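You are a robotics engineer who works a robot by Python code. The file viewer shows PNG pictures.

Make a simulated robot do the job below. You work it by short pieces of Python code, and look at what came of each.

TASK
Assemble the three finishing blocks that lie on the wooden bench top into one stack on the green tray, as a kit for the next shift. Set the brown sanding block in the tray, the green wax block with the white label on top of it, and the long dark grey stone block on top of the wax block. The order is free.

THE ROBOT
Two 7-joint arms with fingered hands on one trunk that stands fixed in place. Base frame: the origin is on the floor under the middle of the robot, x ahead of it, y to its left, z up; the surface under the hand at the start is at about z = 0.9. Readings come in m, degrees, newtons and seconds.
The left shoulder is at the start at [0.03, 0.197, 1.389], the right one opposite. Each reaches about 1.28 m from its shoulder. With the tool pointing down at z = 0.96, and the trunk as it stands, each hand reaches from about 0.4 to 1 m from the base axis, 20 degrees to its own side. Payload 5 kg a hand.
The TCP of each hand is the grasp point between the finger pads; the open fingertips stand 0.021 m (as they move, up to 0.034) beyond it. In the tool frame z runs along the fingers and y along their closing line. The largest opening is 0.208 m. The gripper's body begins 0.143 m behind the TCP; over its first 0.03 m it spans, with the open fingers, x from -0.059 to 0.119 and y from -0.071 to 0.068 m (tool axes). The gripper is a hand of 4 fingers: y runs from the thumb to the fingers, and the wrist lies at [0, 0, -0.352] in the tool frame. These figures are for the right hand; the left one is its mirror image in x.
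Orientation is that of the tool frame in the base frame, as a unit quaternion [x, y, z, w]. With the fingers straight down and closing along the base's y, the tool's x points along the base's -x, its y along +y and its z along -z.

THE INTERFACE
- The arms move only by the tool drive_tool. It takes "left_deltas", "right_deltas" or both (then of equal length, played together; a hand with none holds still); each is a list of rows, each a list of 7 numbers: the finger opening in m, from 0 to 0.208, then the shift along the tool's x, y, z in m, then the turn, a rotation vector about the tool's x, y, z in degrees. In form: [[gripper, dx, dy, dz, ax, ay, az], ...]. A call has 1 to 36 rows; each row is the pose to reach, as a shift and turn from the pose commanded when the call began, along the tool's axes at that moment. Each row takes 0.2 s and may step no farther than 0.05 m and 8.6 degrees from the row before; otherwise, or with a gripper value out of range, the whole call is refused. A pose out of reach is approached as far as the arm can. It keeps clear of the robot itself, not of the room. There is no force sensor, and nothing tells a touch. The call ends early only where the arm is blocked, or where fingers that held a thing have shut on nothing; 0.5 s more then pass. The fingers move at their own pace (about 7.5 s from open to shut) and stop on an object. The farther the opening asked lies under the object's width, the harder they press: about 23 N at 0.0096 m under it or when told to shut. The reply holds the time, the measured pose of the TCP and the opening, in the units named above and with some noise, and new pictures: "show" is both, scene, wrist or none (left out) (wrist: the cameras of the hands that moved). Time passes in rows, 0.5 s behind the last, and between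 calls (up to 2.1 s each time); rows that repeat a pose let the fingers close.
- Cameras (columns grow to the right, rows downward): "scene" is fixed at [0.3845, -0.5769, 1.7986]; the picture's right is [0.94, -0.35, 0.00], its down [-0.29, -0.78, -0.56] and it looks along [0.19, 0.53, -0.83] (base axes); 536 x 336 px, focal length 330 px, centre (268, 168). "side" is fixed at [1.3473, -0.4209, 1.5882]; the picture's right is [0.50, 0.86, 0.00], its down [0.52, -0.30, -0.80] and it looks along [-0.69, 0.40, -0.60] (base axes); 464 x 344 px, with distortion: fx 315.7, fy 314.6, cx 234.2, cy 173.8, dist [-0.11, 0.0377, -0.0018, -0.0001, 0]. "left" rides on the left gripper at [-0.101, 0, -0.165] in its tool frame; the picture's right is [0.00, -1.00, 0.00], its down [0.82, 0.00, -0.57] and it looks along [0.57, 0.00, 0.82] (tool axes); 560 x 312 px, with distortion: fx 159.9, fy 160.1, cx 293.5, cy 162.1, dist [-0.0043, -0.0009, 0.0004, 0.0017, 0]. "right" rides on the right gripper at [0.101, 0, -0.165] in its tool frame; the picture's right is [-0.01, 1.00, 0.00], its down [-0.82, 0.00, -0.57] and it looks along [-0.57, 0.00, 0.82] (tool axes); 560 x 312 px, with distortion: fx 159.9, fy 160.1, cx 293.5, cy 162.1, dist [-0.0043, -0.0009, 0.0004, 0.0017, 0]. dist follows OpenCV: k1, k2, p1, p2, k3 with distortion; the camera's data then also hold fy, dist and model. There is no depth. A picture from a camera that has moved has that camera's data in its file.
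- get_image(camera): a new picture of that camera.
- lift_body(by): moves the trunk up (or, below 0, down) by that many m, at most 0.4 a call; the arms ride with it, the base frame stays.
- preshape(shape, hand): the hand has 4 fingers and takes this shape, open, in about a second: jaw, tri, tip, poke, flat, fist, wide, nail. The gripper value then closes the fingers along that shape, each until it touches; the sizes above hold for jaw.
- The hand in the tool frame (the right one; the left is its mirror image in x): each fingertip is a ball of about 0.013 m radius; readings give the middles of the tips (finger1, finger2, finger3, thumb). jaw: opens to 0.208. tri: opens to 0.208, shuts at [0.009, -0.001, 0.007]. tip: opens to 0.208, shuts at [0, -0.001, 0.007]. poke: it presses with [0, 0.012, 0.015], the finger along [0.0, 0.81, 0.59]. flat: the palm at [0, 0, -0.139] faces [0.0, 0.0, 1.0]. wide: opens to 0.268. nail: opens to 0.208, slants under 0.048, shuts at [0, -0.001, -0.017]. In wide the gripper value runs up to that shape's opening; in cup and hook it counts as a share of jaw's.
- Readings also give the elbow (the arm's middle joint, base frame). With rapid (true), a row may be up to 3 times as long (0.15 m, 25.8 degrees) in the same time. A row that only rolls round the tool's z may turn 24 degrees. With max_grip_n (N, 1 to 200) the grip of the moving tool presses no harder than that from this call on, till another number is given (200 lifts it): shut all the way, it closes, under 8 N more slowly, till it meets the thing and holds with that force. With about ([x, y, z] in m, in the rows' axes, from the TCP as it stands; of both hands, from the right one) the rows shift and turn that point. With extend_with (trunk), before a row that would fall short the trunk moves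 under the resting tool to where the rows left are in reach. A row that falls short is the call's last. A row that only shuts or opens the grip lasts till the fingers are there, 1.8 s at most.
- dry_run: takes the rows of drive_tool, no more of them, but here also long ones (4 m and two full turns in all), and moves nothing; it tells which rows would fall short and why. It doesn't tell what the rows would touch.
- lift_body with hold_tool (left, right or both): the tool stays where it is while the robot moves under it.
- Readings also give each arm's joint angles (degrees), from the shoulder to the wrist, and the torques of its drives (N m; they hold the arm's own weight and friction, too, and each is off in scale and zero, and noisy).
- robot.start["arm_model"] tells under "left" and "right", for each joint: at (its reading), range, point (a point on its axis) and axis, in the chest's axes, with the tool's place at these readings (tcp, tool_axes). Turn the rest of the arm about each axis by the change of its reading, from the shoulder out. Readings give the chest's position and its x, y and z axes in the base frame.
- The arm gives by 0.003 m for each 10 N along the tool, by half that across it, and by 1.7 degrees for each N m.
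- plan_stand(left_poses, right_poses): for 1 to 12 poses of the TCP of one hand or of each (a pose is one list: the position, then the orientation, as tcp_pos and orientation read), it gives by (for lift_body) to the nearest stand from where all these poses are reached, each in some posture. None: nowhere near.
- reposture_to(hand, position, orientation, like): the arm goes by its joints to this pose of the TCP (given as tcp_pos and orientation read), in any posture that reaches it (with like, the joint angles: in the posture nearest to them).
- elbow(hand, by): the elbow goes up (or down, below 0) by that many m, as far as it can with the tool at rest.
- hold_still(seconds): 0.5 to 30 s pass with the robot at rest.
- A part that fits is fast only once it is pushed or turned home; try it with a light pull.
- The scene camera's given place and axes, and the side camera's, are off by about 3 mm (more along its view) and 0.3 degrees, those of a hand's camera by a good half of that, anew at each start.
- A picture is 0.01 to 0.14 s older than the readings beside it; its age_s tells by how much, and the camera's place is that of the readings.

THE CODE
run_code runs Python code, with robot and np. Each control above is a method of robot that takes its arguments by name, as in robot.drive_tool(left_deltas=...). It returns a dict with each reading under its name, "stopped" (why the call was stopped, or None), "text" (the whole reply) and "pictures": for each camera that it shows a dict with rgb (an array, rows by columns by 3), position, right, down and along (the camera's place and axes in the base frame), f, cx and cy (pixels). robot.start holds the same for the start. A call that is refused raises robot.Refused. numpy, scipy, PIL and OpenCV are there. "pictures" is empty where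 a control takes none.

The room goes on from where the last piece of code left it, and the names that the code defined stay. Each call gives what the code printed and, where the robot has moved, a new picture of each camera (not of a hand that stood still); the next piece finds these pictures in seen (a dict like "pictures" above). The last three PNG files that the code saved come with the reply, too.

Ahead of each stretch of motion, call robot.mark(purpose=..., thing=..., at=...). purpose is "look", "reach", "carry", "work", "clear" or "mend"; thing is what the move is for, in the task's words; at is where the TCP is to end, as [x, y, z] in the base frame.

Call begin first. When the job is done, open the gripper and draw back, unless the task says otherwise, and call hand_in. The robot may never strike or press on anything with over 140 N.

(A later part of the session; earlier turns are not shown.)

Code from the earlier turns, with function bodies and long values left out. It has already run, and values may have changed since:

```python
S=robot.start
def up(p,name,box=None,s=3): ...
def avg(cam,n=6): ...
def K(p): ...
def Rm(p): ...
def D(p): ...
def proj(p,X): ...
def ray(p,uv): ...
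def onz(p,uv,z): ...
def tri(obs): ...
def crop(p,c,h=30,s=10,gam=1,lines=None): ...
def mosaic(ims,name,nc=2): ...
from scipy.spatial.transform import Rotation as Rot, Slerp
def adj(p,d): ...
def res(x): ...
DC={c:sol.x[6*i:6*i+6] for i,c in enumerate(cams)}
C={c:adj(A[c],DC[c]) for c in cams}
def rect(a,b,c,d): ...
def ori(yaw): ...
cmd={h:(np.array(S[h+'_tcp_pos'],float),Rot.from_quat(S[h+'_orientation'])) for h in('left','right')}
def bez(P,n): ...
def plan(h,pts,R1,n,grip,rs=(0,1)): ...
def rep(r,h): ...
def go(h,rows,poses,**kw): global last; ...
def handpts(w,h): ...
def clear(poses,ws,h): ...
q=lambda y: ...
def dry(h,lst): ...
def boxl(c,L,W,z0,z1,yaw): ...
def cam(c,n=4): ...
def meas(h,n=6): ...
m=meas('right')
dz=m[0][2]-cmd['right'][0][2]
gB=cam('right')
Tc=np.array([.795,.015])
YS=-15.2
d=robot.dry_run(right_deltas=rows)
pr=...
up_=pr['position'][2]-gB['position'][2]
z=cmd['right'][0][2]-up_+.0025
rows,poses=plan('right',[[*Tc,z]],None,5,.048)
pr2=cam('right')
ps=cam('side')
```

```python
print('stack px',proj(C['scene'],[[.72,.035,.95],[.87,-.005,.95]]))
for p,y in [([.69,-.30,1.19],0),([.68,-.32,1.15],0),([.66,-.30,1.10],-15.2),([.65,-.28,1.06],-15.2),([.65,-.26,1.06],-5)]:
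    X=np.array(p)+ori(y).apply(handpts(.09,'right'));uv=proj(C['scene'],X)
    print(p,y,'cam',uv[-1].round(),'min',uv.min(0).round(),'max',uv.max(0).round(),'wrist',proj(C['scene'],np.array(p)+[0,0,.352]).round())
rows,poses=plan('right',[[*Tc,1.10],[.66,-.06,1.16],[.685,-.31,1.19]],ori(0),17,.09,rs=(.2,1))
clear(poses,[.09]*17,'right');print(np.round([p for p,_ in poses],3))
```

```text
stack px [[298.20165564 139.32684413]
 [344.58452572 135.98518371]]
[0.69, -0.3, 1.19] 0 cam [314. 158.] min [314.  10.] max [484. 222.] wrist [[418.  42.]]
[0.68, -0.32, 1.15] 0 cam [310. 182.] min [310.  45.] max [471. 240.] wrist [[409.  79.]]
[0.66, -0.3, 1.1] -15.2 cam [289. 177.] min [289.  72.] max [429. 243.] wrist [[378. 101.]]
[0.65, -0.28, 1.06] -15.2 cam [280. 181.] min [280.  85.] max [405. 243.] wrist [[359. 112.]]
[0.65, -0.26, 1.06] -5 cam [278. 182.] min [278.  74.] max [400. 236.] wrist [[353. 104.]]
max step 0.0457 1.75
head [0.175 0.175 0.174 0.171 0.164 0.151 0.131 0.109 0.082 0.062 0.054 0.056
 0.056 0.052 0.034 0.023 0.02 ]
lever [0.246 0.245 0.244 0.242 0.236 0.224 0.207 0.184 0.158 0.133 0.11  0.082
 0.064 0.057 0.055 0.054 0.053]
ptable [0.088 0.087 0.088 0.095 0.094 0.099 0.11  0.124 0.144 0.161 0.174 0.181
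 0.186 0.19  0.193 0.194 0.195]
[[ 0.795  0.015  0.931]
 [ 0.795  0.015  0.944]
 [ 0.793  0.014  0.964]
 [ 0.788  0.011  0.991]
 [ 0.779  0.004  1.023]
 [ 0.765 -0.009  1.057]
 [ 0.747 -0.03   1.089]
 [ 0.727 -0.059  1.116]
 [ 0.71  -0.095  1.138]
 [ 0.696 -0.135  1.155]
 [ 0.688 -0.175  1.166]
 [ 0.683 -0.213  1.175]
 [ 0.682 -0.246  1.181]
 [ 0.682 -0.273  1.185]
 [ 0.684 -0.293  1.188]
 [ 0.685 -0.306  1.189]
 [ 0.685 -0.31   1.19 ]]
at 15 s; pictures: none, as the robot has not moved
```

```python
E=[.675,-.325,1.19]
rows,poses=plan('right',[[*Tc,1.10],[.66,-.06,1.17],E],ori(0),17,.09,rs=(.2,1))
rows=[[.085,0,0,0,0,0,0]]+rows
clear(poses,[.09]*17,'right')
robot.mark(purpose='clear',thing='brown sanding block',at=E)
r=go('right',rows,poses)
ps=cam('side');pc=cam('scene');pl=cam('left')
ls=boxl([.7935,.0125],.11,.062,.904,.932,-15)
mosaic([crop(p,proj(p,[*Tc,.92])[0],35,10,.8,ls) for p in (ps,pc,pl)],'r.png')
```

```text
max step 0.0473 1.75
head [0.175 0.175 0.174 0.171 0.164 0.15  0.128 0.107 0.079 0.064 0.059 0.063
 0.064 0.043 0.027 0.021 0.021]
lever [0.246 0.245 0.244 0.241 0.235 0.223 0.204 0.181 0.155 0.131 0.104 0.08
 0.067 0.065 0.064 0.063 0.063]
ptable [0.088 0.087 0.089 0.096 0.095 0.1   0.113 0.129 0.15  0.167 0.179 0.183
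 0.188 0.192 0.194 0.195 0.195]
t 21.0 stopped None
  tcp_pos [0.6743, -0.3219, 1.1889]
  orientation [0.001, 1.0, 0.0, 0.002]
  width 0.09
  fingertips [[0.0374, 0.0571, 0.008], [-0.0005, 0.0583, 0.0087], [-0.0371, 0.0582, 0.0077], [-0.0003, -0.0601, 0.0055]]
  joint angles [-1.2, 26.9, -9.2, 98.4, -19.7, 53.6, -85.4]
  joint torques [-11.94, -43.25, 8.11, -18.58, 0.28, 0.18, 0.06]
  elbow [0.2863, -0.3384, 1.7717]
at 21 s; pictures: scene, right, side, r.png
```

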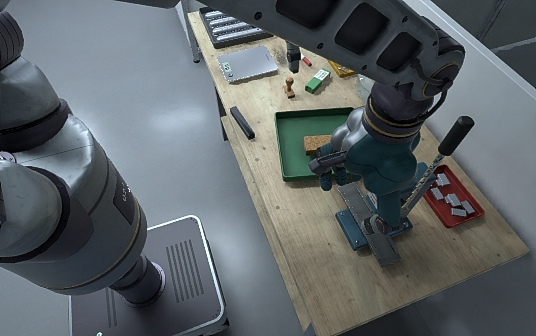

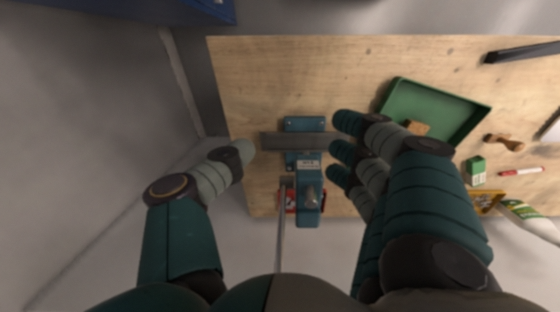

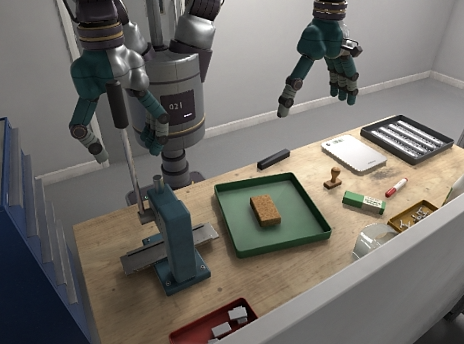

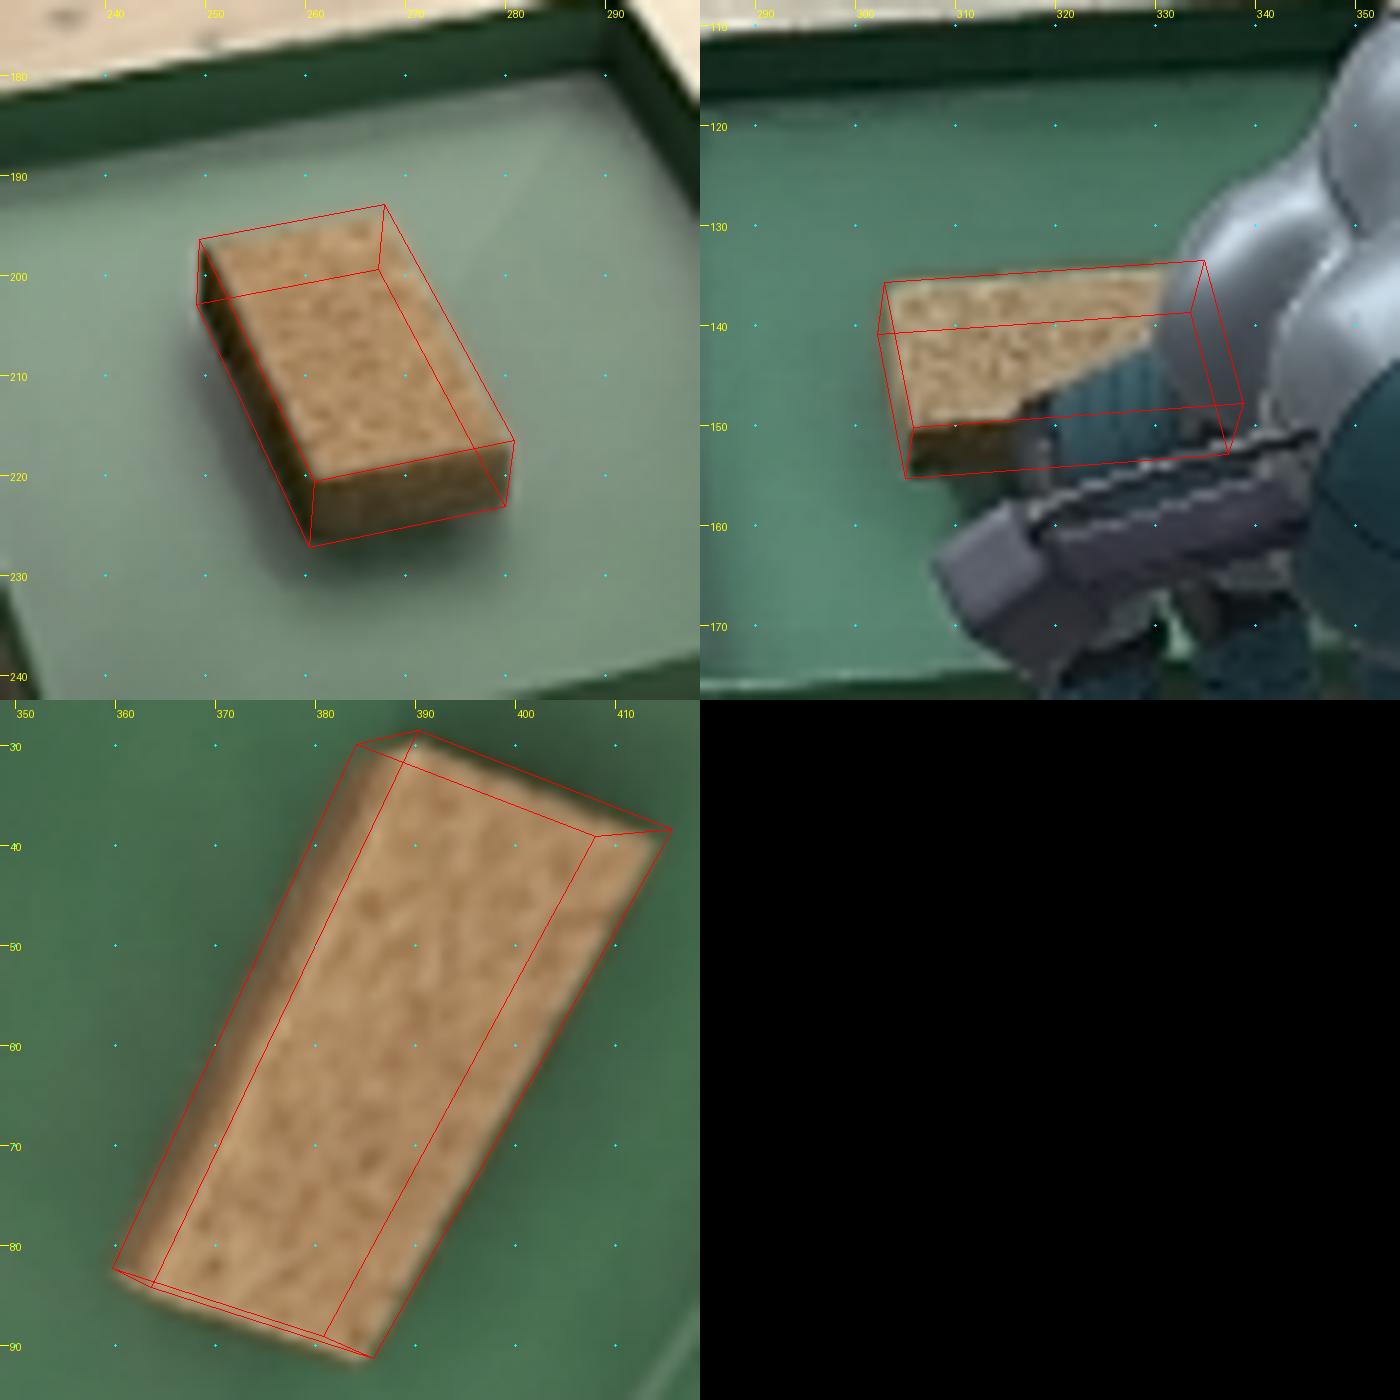

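```python
Wc=np.array([.9235,.3108])
rows,poses=plan('left',[[.84,.278,1.18],[*Wc,1.12],[*Wc,.98]],ori(32.2),20,.066,rs=(0,.9))
d=robot.dry_run(left_deltas=rows);print(d['text'])
if d['text'].startswith('every row'):
    robot.mark(purpose='reach',thing='green wax block with the white label',at=[*Wc.tolist(),.923])
    r=go('left',rows,poses)
    pl=cam('left');ls=boxl(Wc,.13,.037,.9,.9254,32.2)
    crop(pl,proj(pl,[*Wc,.92])[0],60,8,.8,ls).save('r.png')
def tcp_from_cam(p,h):
    # tool origin from averaged hand-camera pose
    R=Rm(p);R0_=Rm(C[h]);t0=np.array(S[h+'_tcp_pos'])-C[h]['position']
    return p['position']+R.T@(R0_@t0)
print(tcp_from_cam(pl,'left'))
```

```text
max step 0.0271 2.8
every row is in reach
left fingertips at the last pose, as now bent (base frame): [[0.892, 0.431, 0.974], [0.86, 0.411, 0.974], [0.829, 0.391, 0.974], [0.987, 0.21, 0.976]]
t 26.0 stopped None
  tcp_pos [0.9212, 0.3132, 0.9841]
  orientation [-0.277, 0.961, 0.0, 0.001]
  width 0.0652
  fingertips [[-0.0373, 0.0469, 0.0083], [-0.0004, 0.0459, 0.0081], [0.0366, 0.0454, 0.0077], [-0.0004, -0.0483, 0.0053]]
  joint angles [2.4, 71.9, -17.1, 40.1, -4.1, 65.8, 116.1]
  joint torques [-15.46, -46.12, 1.73, -15.8, -0.3, -0.05, -0.23]
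  elbow [0.4956, 0.2637, 1.4826]
[0.91880535 0.31255489 0.98420526]
at 26 s; pictures: scene, left, side, r.png
```

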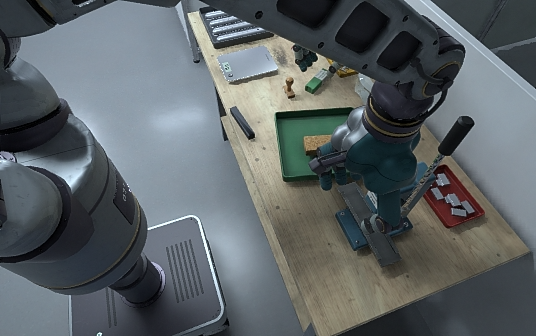

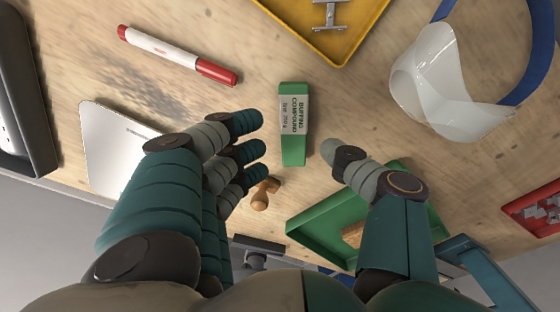

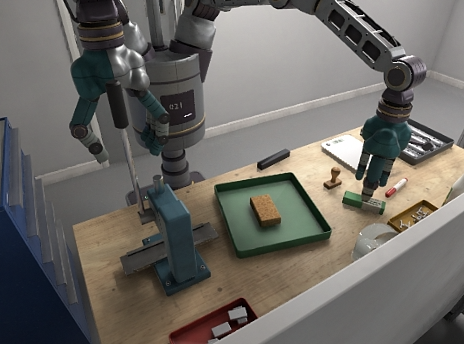

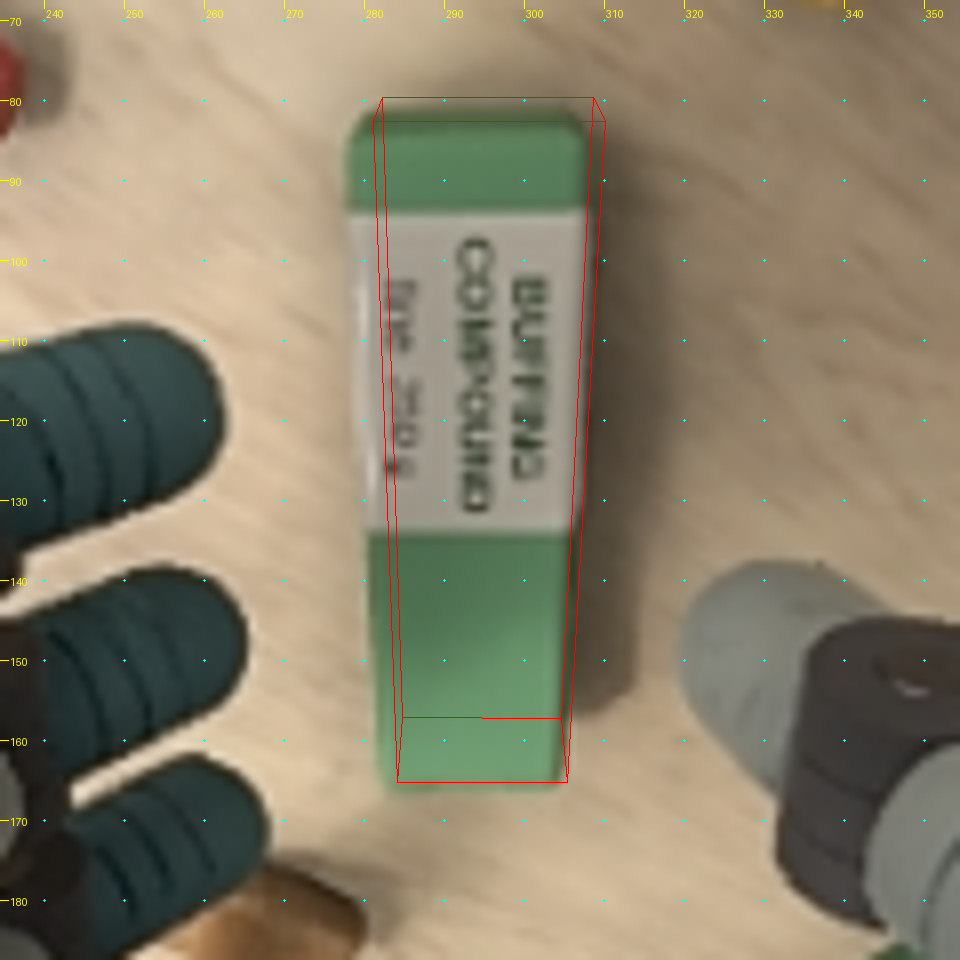

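```python
def tcpm(h,n=8):
    p=avg(h,n);R=Rot.from_quat(last[h+'_orientation'])
    return p['position']-R.apply([-.101 if h=='left' else .101,0,-.165]),adj(p,DC[h])
t,pl=tcpm('left');print(t,cmd['left'][0],last['chest position'])
def rectz(p,uvs,z):
    a,b,c,d=[onz(p,uv,z) for uv in uvs]
    L=(a+b-c-d)/2;W=(a+d-b-c)/2;c0=(a+b+c+d)/4
    print(np.round(c0,4),'L',np.linalg.norm(L).round(4),'W',np.linalg.norm(W).round(4),'yaw',np.degrees(np.arctan2(L[1],L[0])).round(1));return c0
for z in(.924,.926,.928): rectz(pl,[(277.7,84),(308,84),(304,166),(282,166)],z)
```

```text
[0.92131262 0.31263309 0.98460626] [0.9235 0.3108 0.98  ] [0.0061, 0.0003, 1.3877]
[0.9198 0.3126 0.924 ] L 0.1309 W 0.0388 yaw 32.4
[0.9206 0.313  0.926 ] L 0.1297 W 0.0384 yaw 32.4
[0.9214 0.3135 0.928 ] L 0.1285 W 0.0381 yaw 32.4
at 26 s; pictures: none, as the robot has not moved
```

```python
cmd['left']=(t-[0,0,.0008],cmd['left'][1])
G=[.9207,.3142,.9235]
rows,poses=plan('left',[G],None,6,.066)
rows.append([.026]+rows[-1][1:]);poses.append(poses[-1])
robot.mark(purpose='reach',thing='green wax block with the white label',at=G)
r=go('left',rows,poses,max_grip_n=14)
tW,gW=tcpm('left');print(tW);ps=cam('side')
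mosaic([crop(gW,(293,145),60,6,.8),crop(ps,proj(ps,[*Wc,.93])[0],40,9,.8)],'r.png')
```

```text
max step 0.0151 0.0
t 28.8 stopped None
  tcp_pos [0.921, 0.3146, 0.9236]
  orientation [-0.277, 0.961, -0.001, 0.002]
  width 0.0386
  fingertips [[-0.0371, 0.0294, 0.0077], [-0.0001, 0.0303, 0.008], [0.0369, 0.0294, 0.008], [0.0001, -0.0326, 0.0055]]
  joint angles [4.2, 76.7, -17.1, 37.5, -3.6, 63.2, 115.8]
  joint torques [-14.8, -44.89, 0.49, -14.71, -0.68, 0.24, -0.21]
  elbow [0.5034, 0.2649, 1.4372]
[0.9220216  0.31270723 0.92316944]
at 29 s; pictures: scene, left, side, r.png
```

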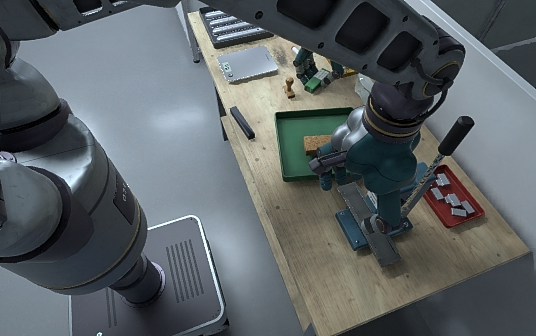

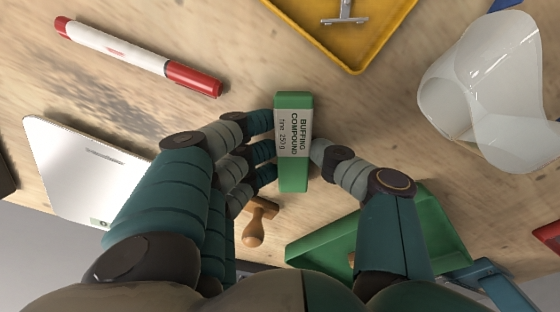

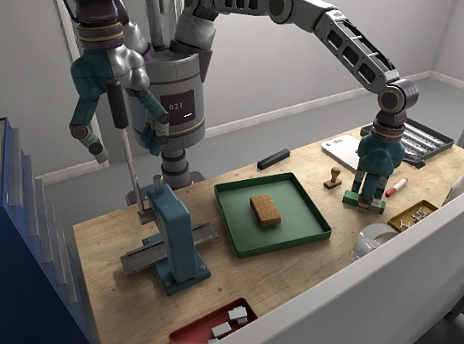

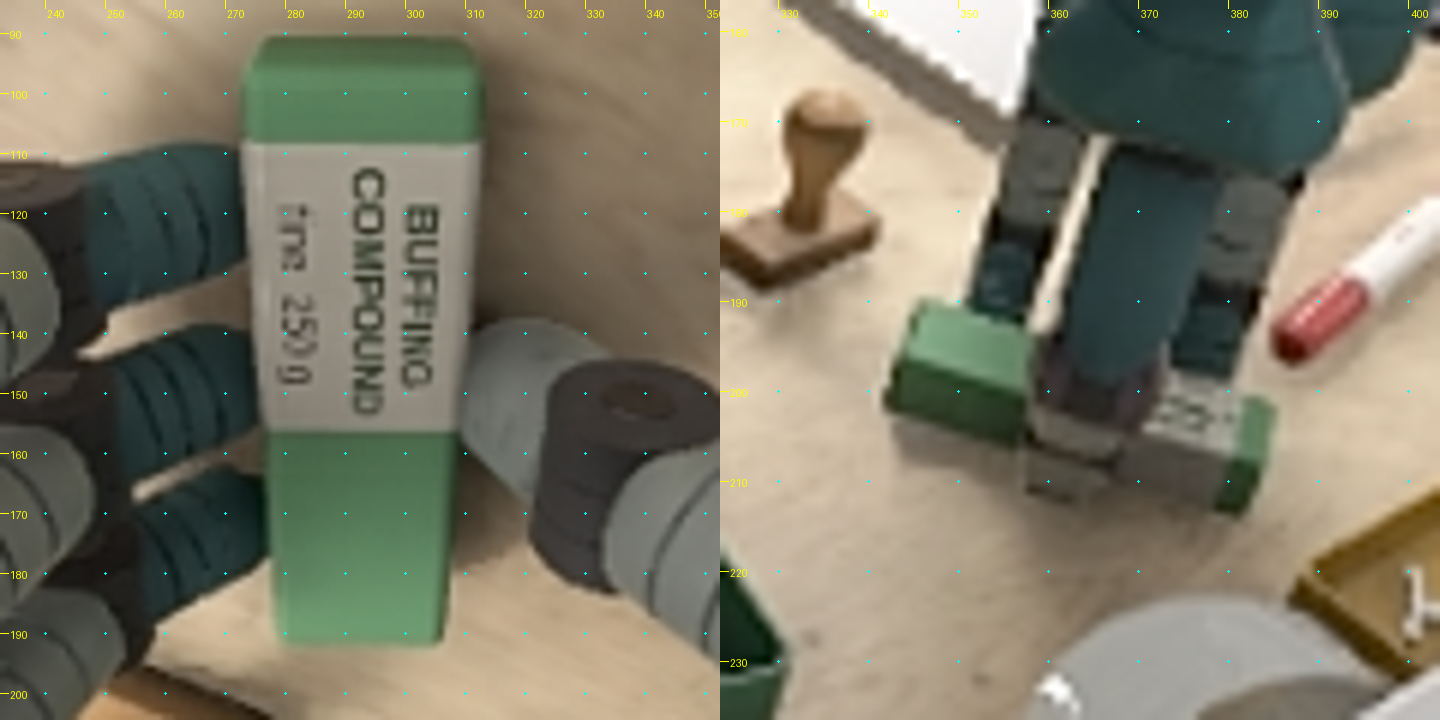

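```python
Sc=np.array([.793,.0125])
rows,poses=plan('left',[[G[0],G[1],1.07],[.86,.17,1.04],[*Sc,1.07],[*Sc,.975]],ori(-15.1),17,.026,rs=(.12,.88))
print(np.round([p for p,_ in poses],3))
d=robot.dry_run(left_deltas=rows);print(d['text'])
if d['text'].startswith('every row'):
    robot.mark(purpose='carry',thing='green wax block with the white label',at=[*Sc.tolist(),.955])
    r=go('left',rows,poses)
    t,pl=tcpm('left');print(t);ps=cam('side');pc=cam('scene')
    ls=boxl(Sc,.11,.061,.904,.932,-15)
    mosaic([crop(pl,(293,145),60,6,.8),crop(pl,(293,145),60,6,.8,ls),crop(ps,proj(ps,[*Sc,.95])[0],40,9,.8),crop(pc,proj(pc,[*Sc,.95])[0],40,9,.8)],'r.png')
```

```text
max step 0.0394 5.74
[[0.921 0.314 0.927]
 [0.92  0.314 0.938]
 [0.919 0.311 0.955]
 [0.916 0.304 0.978]
 [0.91  0.288 1.001]
 [0.899 0.263 1.02 ]
 [0.886 0.231 1.033]
 [0.871 0.196 1.041]
 [0.856 0.16  1.044]
 [0.841 0.125 1.044]
 [0.826 0.091 1.04 ]
 [0.814 0.061 1.033]
 [0.803 0.037 1.021]
 [0.796 0.021 1.005]
 [0.794 0.014 0.989]
 [0.793 0.013 0.979]
 [0.793 0.012 0.975]]
every row is in reach
left fingertips at the last pose, as now bent (base frame): [[0.838, 0.031, 0.965], [0.802, 0.041, 0.965], [0.766, 0.05, 0.965], [0.786, -0.02, 0.968]]
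t 32.9 stopped None
  tcp_pos [0.7933, 0.0118, 0.9731]
  orientation [0.134, 0.991, 0.001, 0.0]
  width 0.038
  fingertips [[-0.0368, 0.0309, 0.0073], [0.0001, 0.0309, 0.0077], [0.0371, 0.0313, 0.0078], [0.0001, -0.0326, 0.0055]]
  joint angles [-16.6, 63.1, -8.6, 75.2, -16.3, 47.4, 98.7]
  joint torques [-14.32, -43.31, 6.9, -13.69, -0.26, -0.21, -0.27]
  elbow [0.4577, 0.1433, 1.6005]
[0.79397119 0.01085039 0.9732274 ]
at 33 s; pictures: scene, left, side, r.png
```

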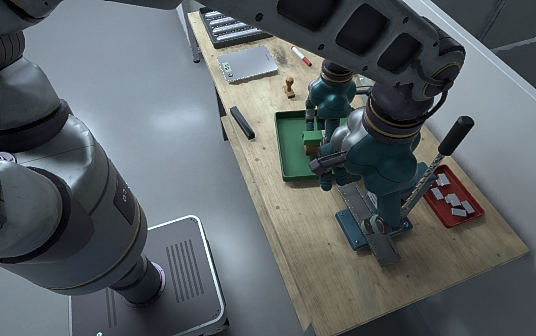

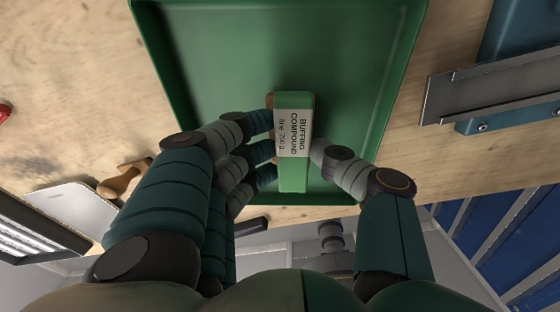

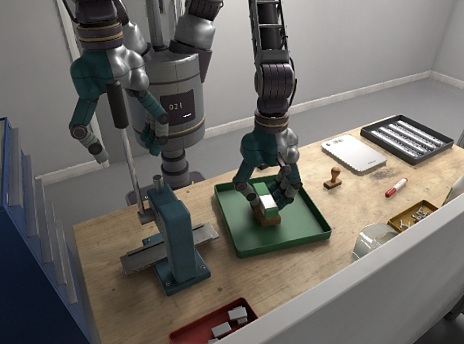

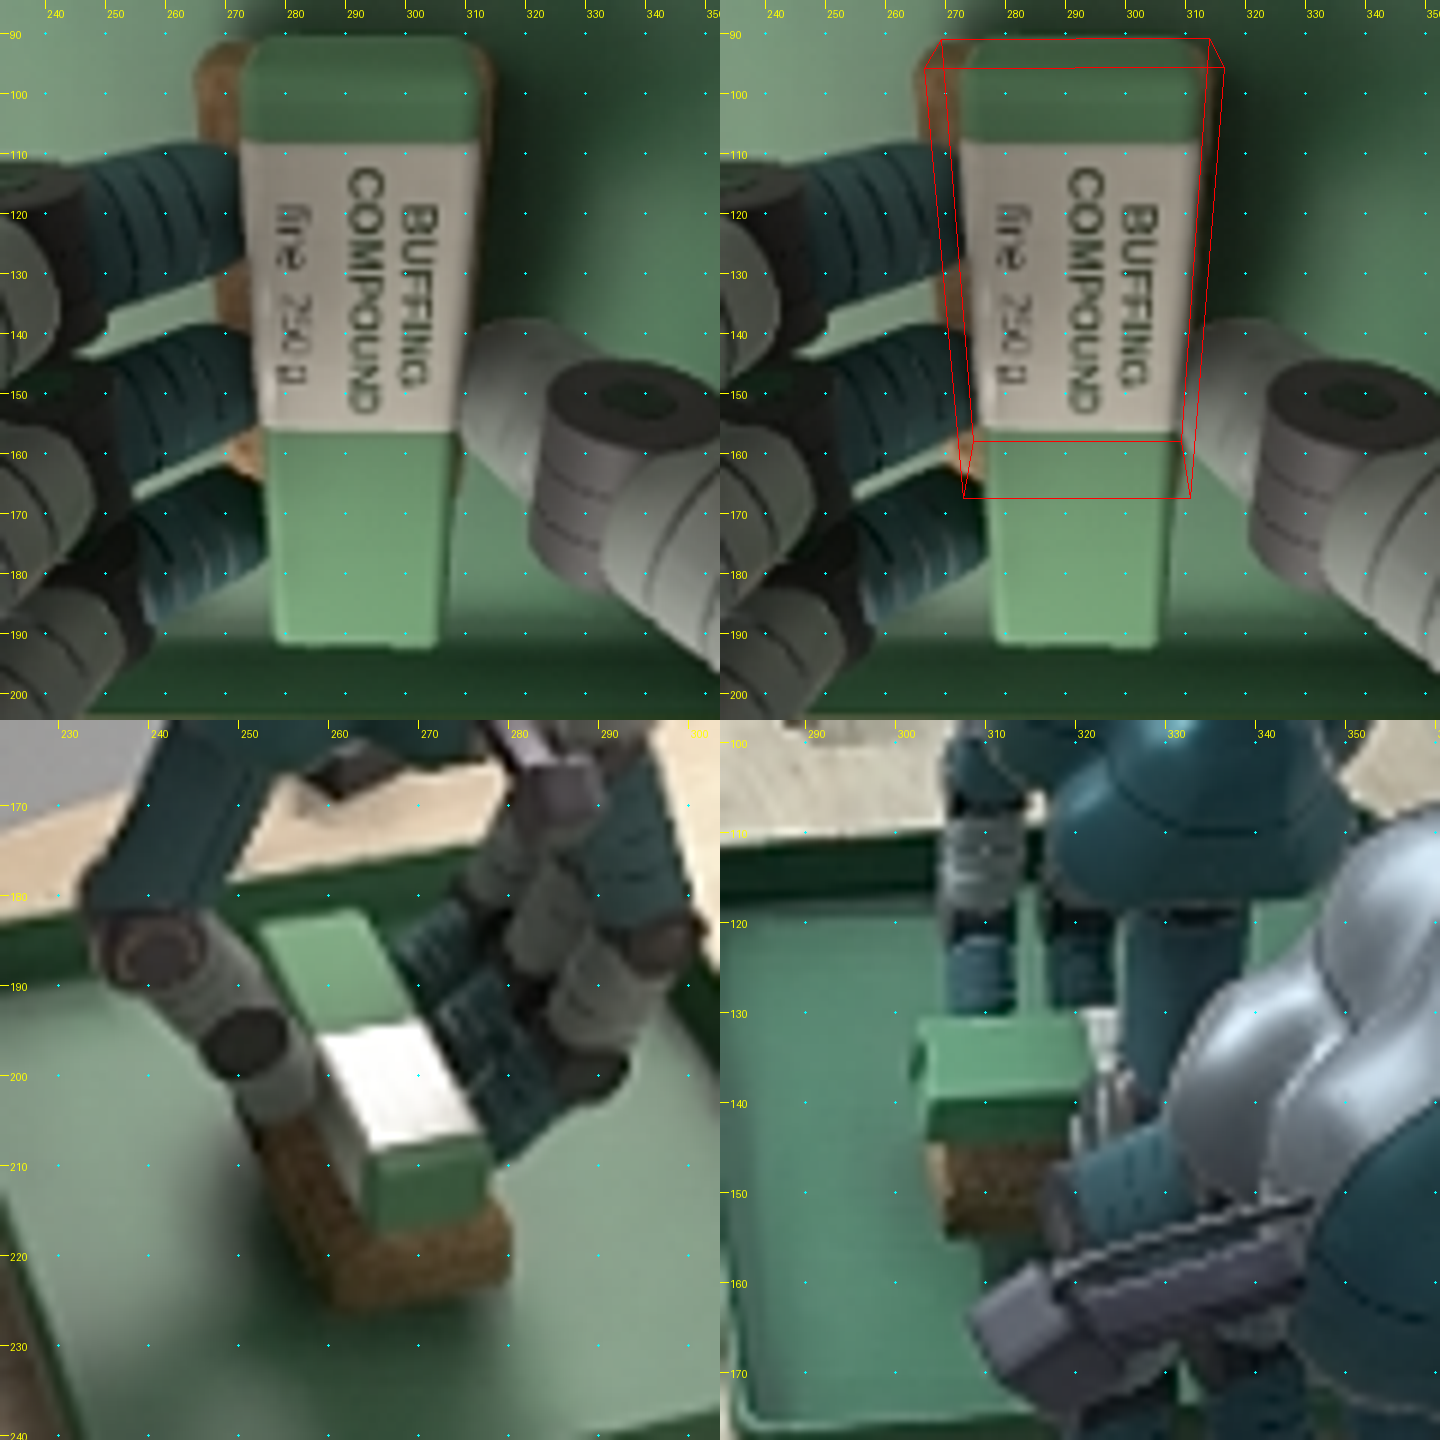

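```python
cmd['left']=(t,cmd['left'][1])
G=(t+[.0004,.0035,0]);G[2]=.9542
rows,poses=plan('left',[[G[0],G[1],.965],G],None,5,.026)
robot.mark(purpose='carry',thing='green wax block with the white label',at=G.tolist())
r=go('left',rows,poses)
t,pl=tcpm('left');print(t);ps=cam('side');pc=cam('scene')
mosaic([crop(pl,(293,145),60,6,.8),crop(ps,proj(ps,[*Sc,.95])[0],40,9,.8),crop(pc,proj(pc,[*Sc,.95])[0],40,9,.8)],'r.png')
```

```text
max step 0.006 0.0
t 34.4 stopped None
  tcp_pos [0.7949, 0.0154, 0.957]
  orientation [0.133, 0.991, 0.0, -0.001]
  width 0.0381
  fingertips [[-0.0372, 0.0304, 0.0065], [0.0004, 0.0304, 0.008], [0.0363, 0.0301, 0.0081], [0.0001, -0.0326, 0.0055]]
  joint angles [-15.9, 64.4, -8.8, 74.6, -16.2, 46.5, 98.2]
  joint torques [-13.91, -39.29, 6.39, -11.86, -0.16, -0.25, -0.25]
  elbow [0.4629, 0.1454, 1.5857]
[0.79464709 0.0166742  0.95730056]
at 34 s; pictures: scene, left, side, r.png
```

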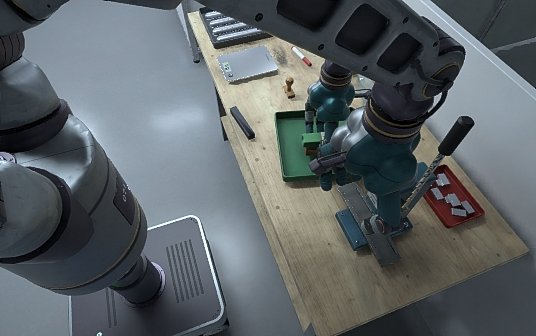

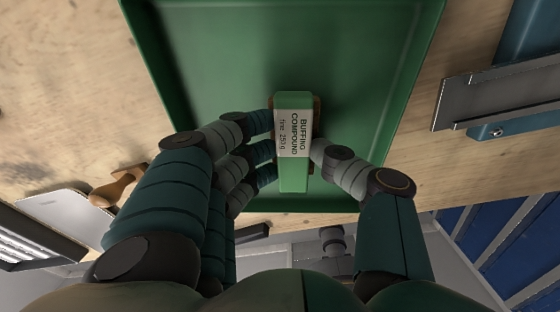

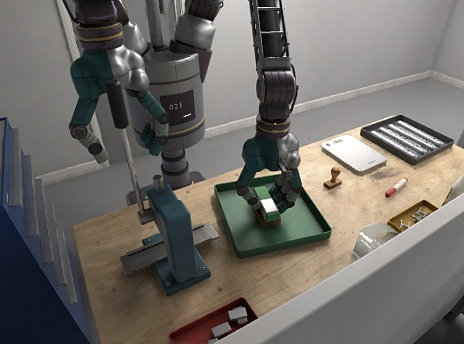

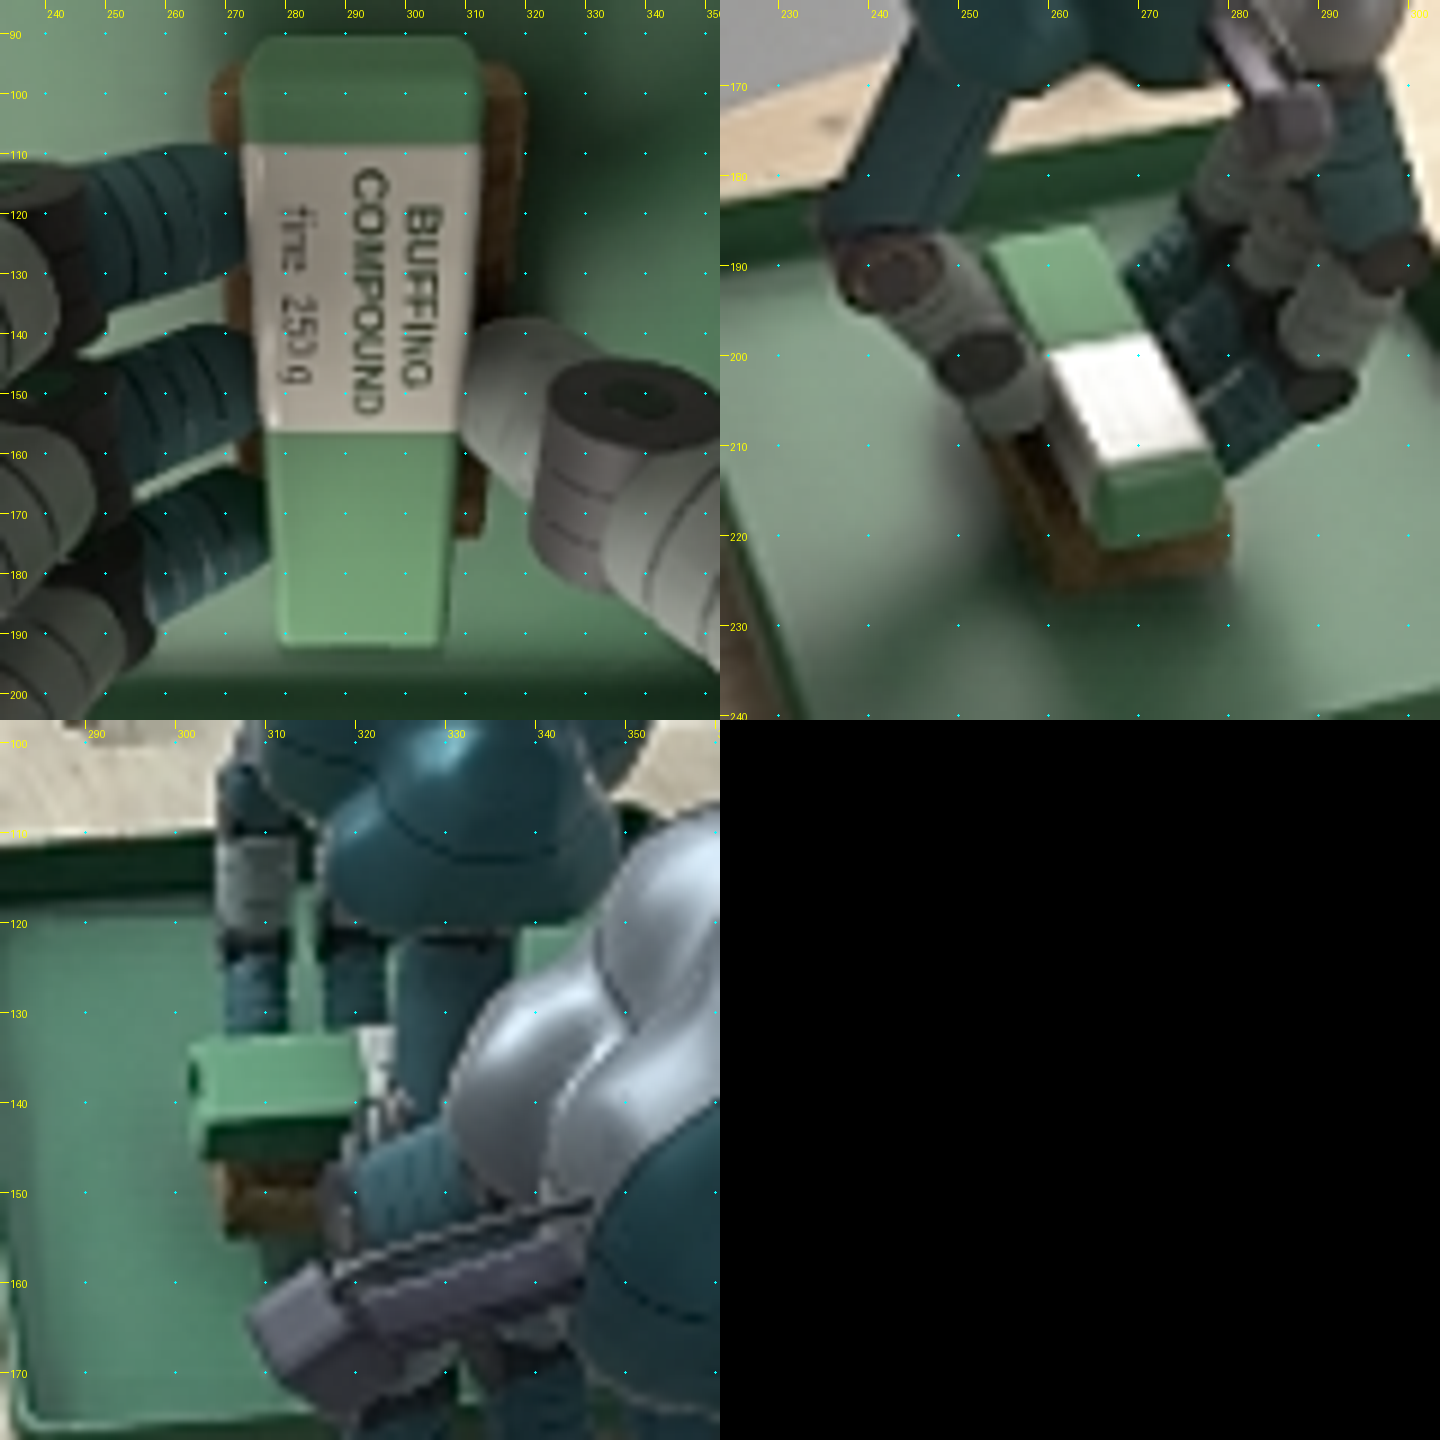

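```python
p0=cmd['left'][0];E=[float(p0[0]),float(p0[1]),1.005]
rows,poses=plan('left',[E],None,4,.058)
rows=[[.042,0,0,-.0015,0,0,0],[.058,0,0,-.0015,0,0,0]]+rows
robot.mark(purpose='clear',thing='green wax block with the white label',at=E)
r=go('left',rows,poses,show='wrist')
pW=adj(r['pictures']['left'],DC['left'])
Kc=np.array([.5766,.2052])
rows,poses=plan('left',[[.775,.03,1.05],[*Kc,1.09],[*Kc,.975]],ori(-81.3),17,.054,rs=(.02,.95))
d=robot.dry_run(left_deltas=rows);print(d['text'])
if d['text'].startswith('every row') and r['stopped'] is None:
    robot.mark(purpose='reach',thing='long dark grey stone block',at=[*Kc.tolist(),.923])
    r=go('left',rows,poses)
    t,pl=tcpm('left');print(t,cmd['left'][0]);ps=cam('side');pc=cam('scene')
    ls=boxl(Kc,.15,.024,.9,.923,-81.3)
    mosaic([crop(pl,(293,125),60,6,.6),crop(pW,(293,125),60,6,.8),crop(ps,proj(ps,[*Sc,.95])[0],30,12,.8),crop(pc,proj(pc,[*Sc,.95])[0],30,12,.8)],'r.png')
```

```text
max step 0.018 0.0
t 36.9 stopped None
  tcp_pos [0.7946, 0.0146, 1.0039]
  orientation [0.133, 0.991, 0.0, -0.001]
  width 0.0587
  fingertips [[-0.0368, 0.0423, 0.0084], [0.0001, 0.0419, 0.008], [0.0368, 0.0423, 0.0079], [-0.0006, -0.044, 0.0049]]
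  joint angles [-17.2, 60.6, -9.0, 75.7, -15.6, 49.3, 98.0]
  joint torques [-13.42, -41.23, 7.08, -13.54, -0.23, -0.04, -0.31]
  elbow [0.4499, 0.1501, 1.6184]
max step 0.0311 6.57
every row is in reach
left fingertips at the last pose, as now bent (base frame): [[0.624, 0.176, 0.967], [0.618, 0.213, 0.967], [0.613, 0.249, 0.967], [0.533, 0.2, 0.97]]
t 41.3 stopped None
  tcp_pos [0.5784, 0.2049, 0.9753]
  orientation [0.652, 0.758, 0.0, -0.001]
  width 0.0535
  fingertips [[-0.0364, 0.0402, 0.0075], [-0.0001, 0.0405, 0.0078], [0.0367, 0.0402, 0.0077], [0.0, -0.0426, 0.0064]]
  joint angles [0.5, 39.4, -3.0, 118.4, -42.2, 27.5, 44.4]
  joint torques [-9.98, -29.97, 9.81, -7.94, -0.24, -0.29, -0.24]
  elbow [0.3687, 0.3174, 1.712]
[0.57924942 0.20547992 0.9767535 ] [0.5766 0.2052 0.975 ]
at 41 s; pictures: scene, left, side, r.png
```

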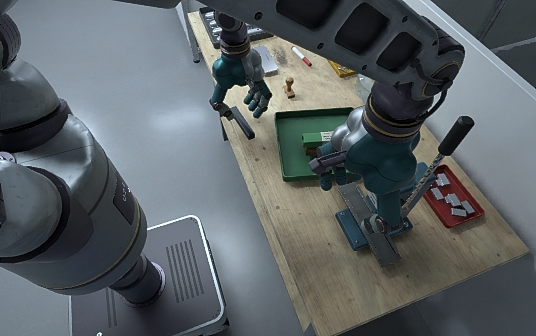

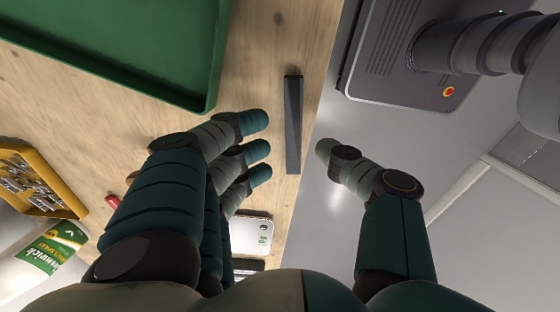

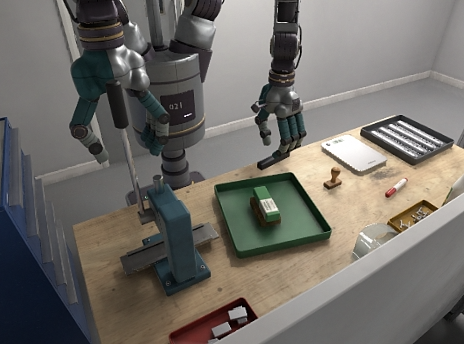

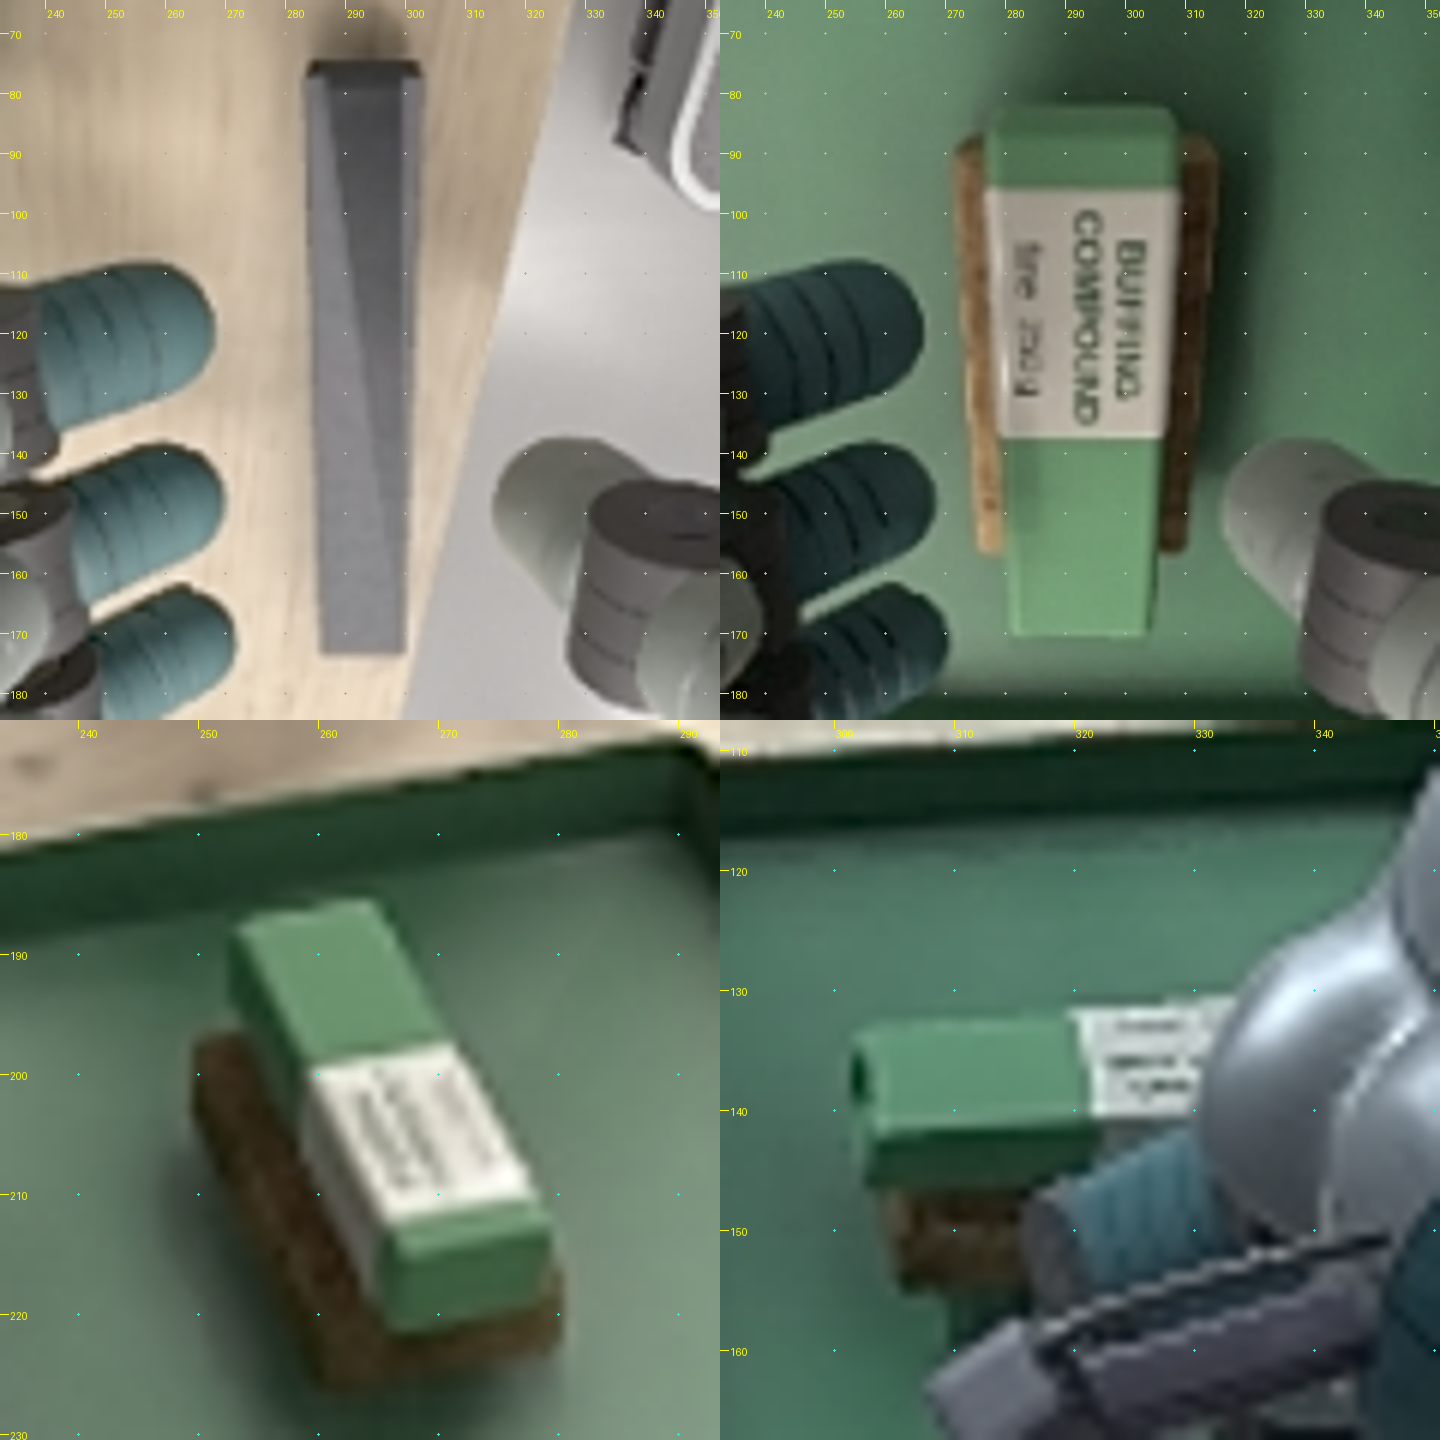

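```python
k=rectz(pl,[(283,77),(303.2,77),(300,173.5),(285.7,173.5)],.923)
w=rectz(pW,[(276.3,86.5),(308.8,86.5),(304.3,170.5),(280.5,170.5)],.960)
print(tri([(pW,(277,96)),(ps,(277.7,209.7))]),tri([(pW,(279,137.3)),(ps,(270.7,197.3)),(pc,(319.5,131.7))]))
cmd['left']=(t,cmd['left'][1])
G=[float(k[0]+.001),float(k[1]),.9235];print(G)
assert np.linalg.norm(np.array(G[:2])-t[:2])<.006
rows,poses=plan('left',[G],None,6,.054)
rows.append([.013]+rows[-1][1:]);poses.append(poses[-1])
robot.mark(purpose='reach',thing='long dark grey stone block',at=G)
r=go('left',rows,poses,max_grip_n=12)
tK,gK=tcpm('left');print(tK);ps=cam('side');pc=cam('scene')
mosaic([crop(gK,(293,145),60,6,.6),crop(ps,proj(ps,[*Kc,.93])[0],30,12,.7),crop(pc,proj(pc,[*Kc,.93])[0],30,12,.7)],'r.png')
```

```text
[0.5791 0.2079 0.923 ] L 0.1511 W 0.0249 yaw -81.4
[0.7938 0.0166 0.96  ] L 0.1281 W 0.0393 yaw -15.3
(array([0.84868204, 0.02010278, 0.95850264]), [array([1.3, 0.7]), array([0.6, 0.1])]) (array([0.79476661, 0.03424441, 0.9591687 ]), [array([ 1.5, -0. ]), array([ 0.7, -0. ]), array([-0.2, -0. ])])
[0.58012687765052, 0.20787244127045218, 0.9235]
max step 0.0133 0.0
t 44.1 stopped None
  tcp_pos [0.5757, 0.2087, 0.9211]
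  orientation [0.653, 0.757, 0.0, -0.001]
  width 0.0299
  fingertips [[-0.0367, 0.0243, 0.0072], [0.0003, 0.0255, 0.0063], [0.0369, 0.0247, 0.0062], [-0.0005, -0.0291, 0.0046]]
  joint angles [-0.3, 45.2, -6.6, 117.3, -44.7, 22.0, 46.4]
  joint torques [-9.78, -31.54, 8.22, -9.41, -0.55, -1.27, -0.29]
  elbow [0.3984, 0.306, 1.6759]
[0.5763315  0.2095225  0.92375333]
at 44 s; pictures: scene, left, side, r.png
```

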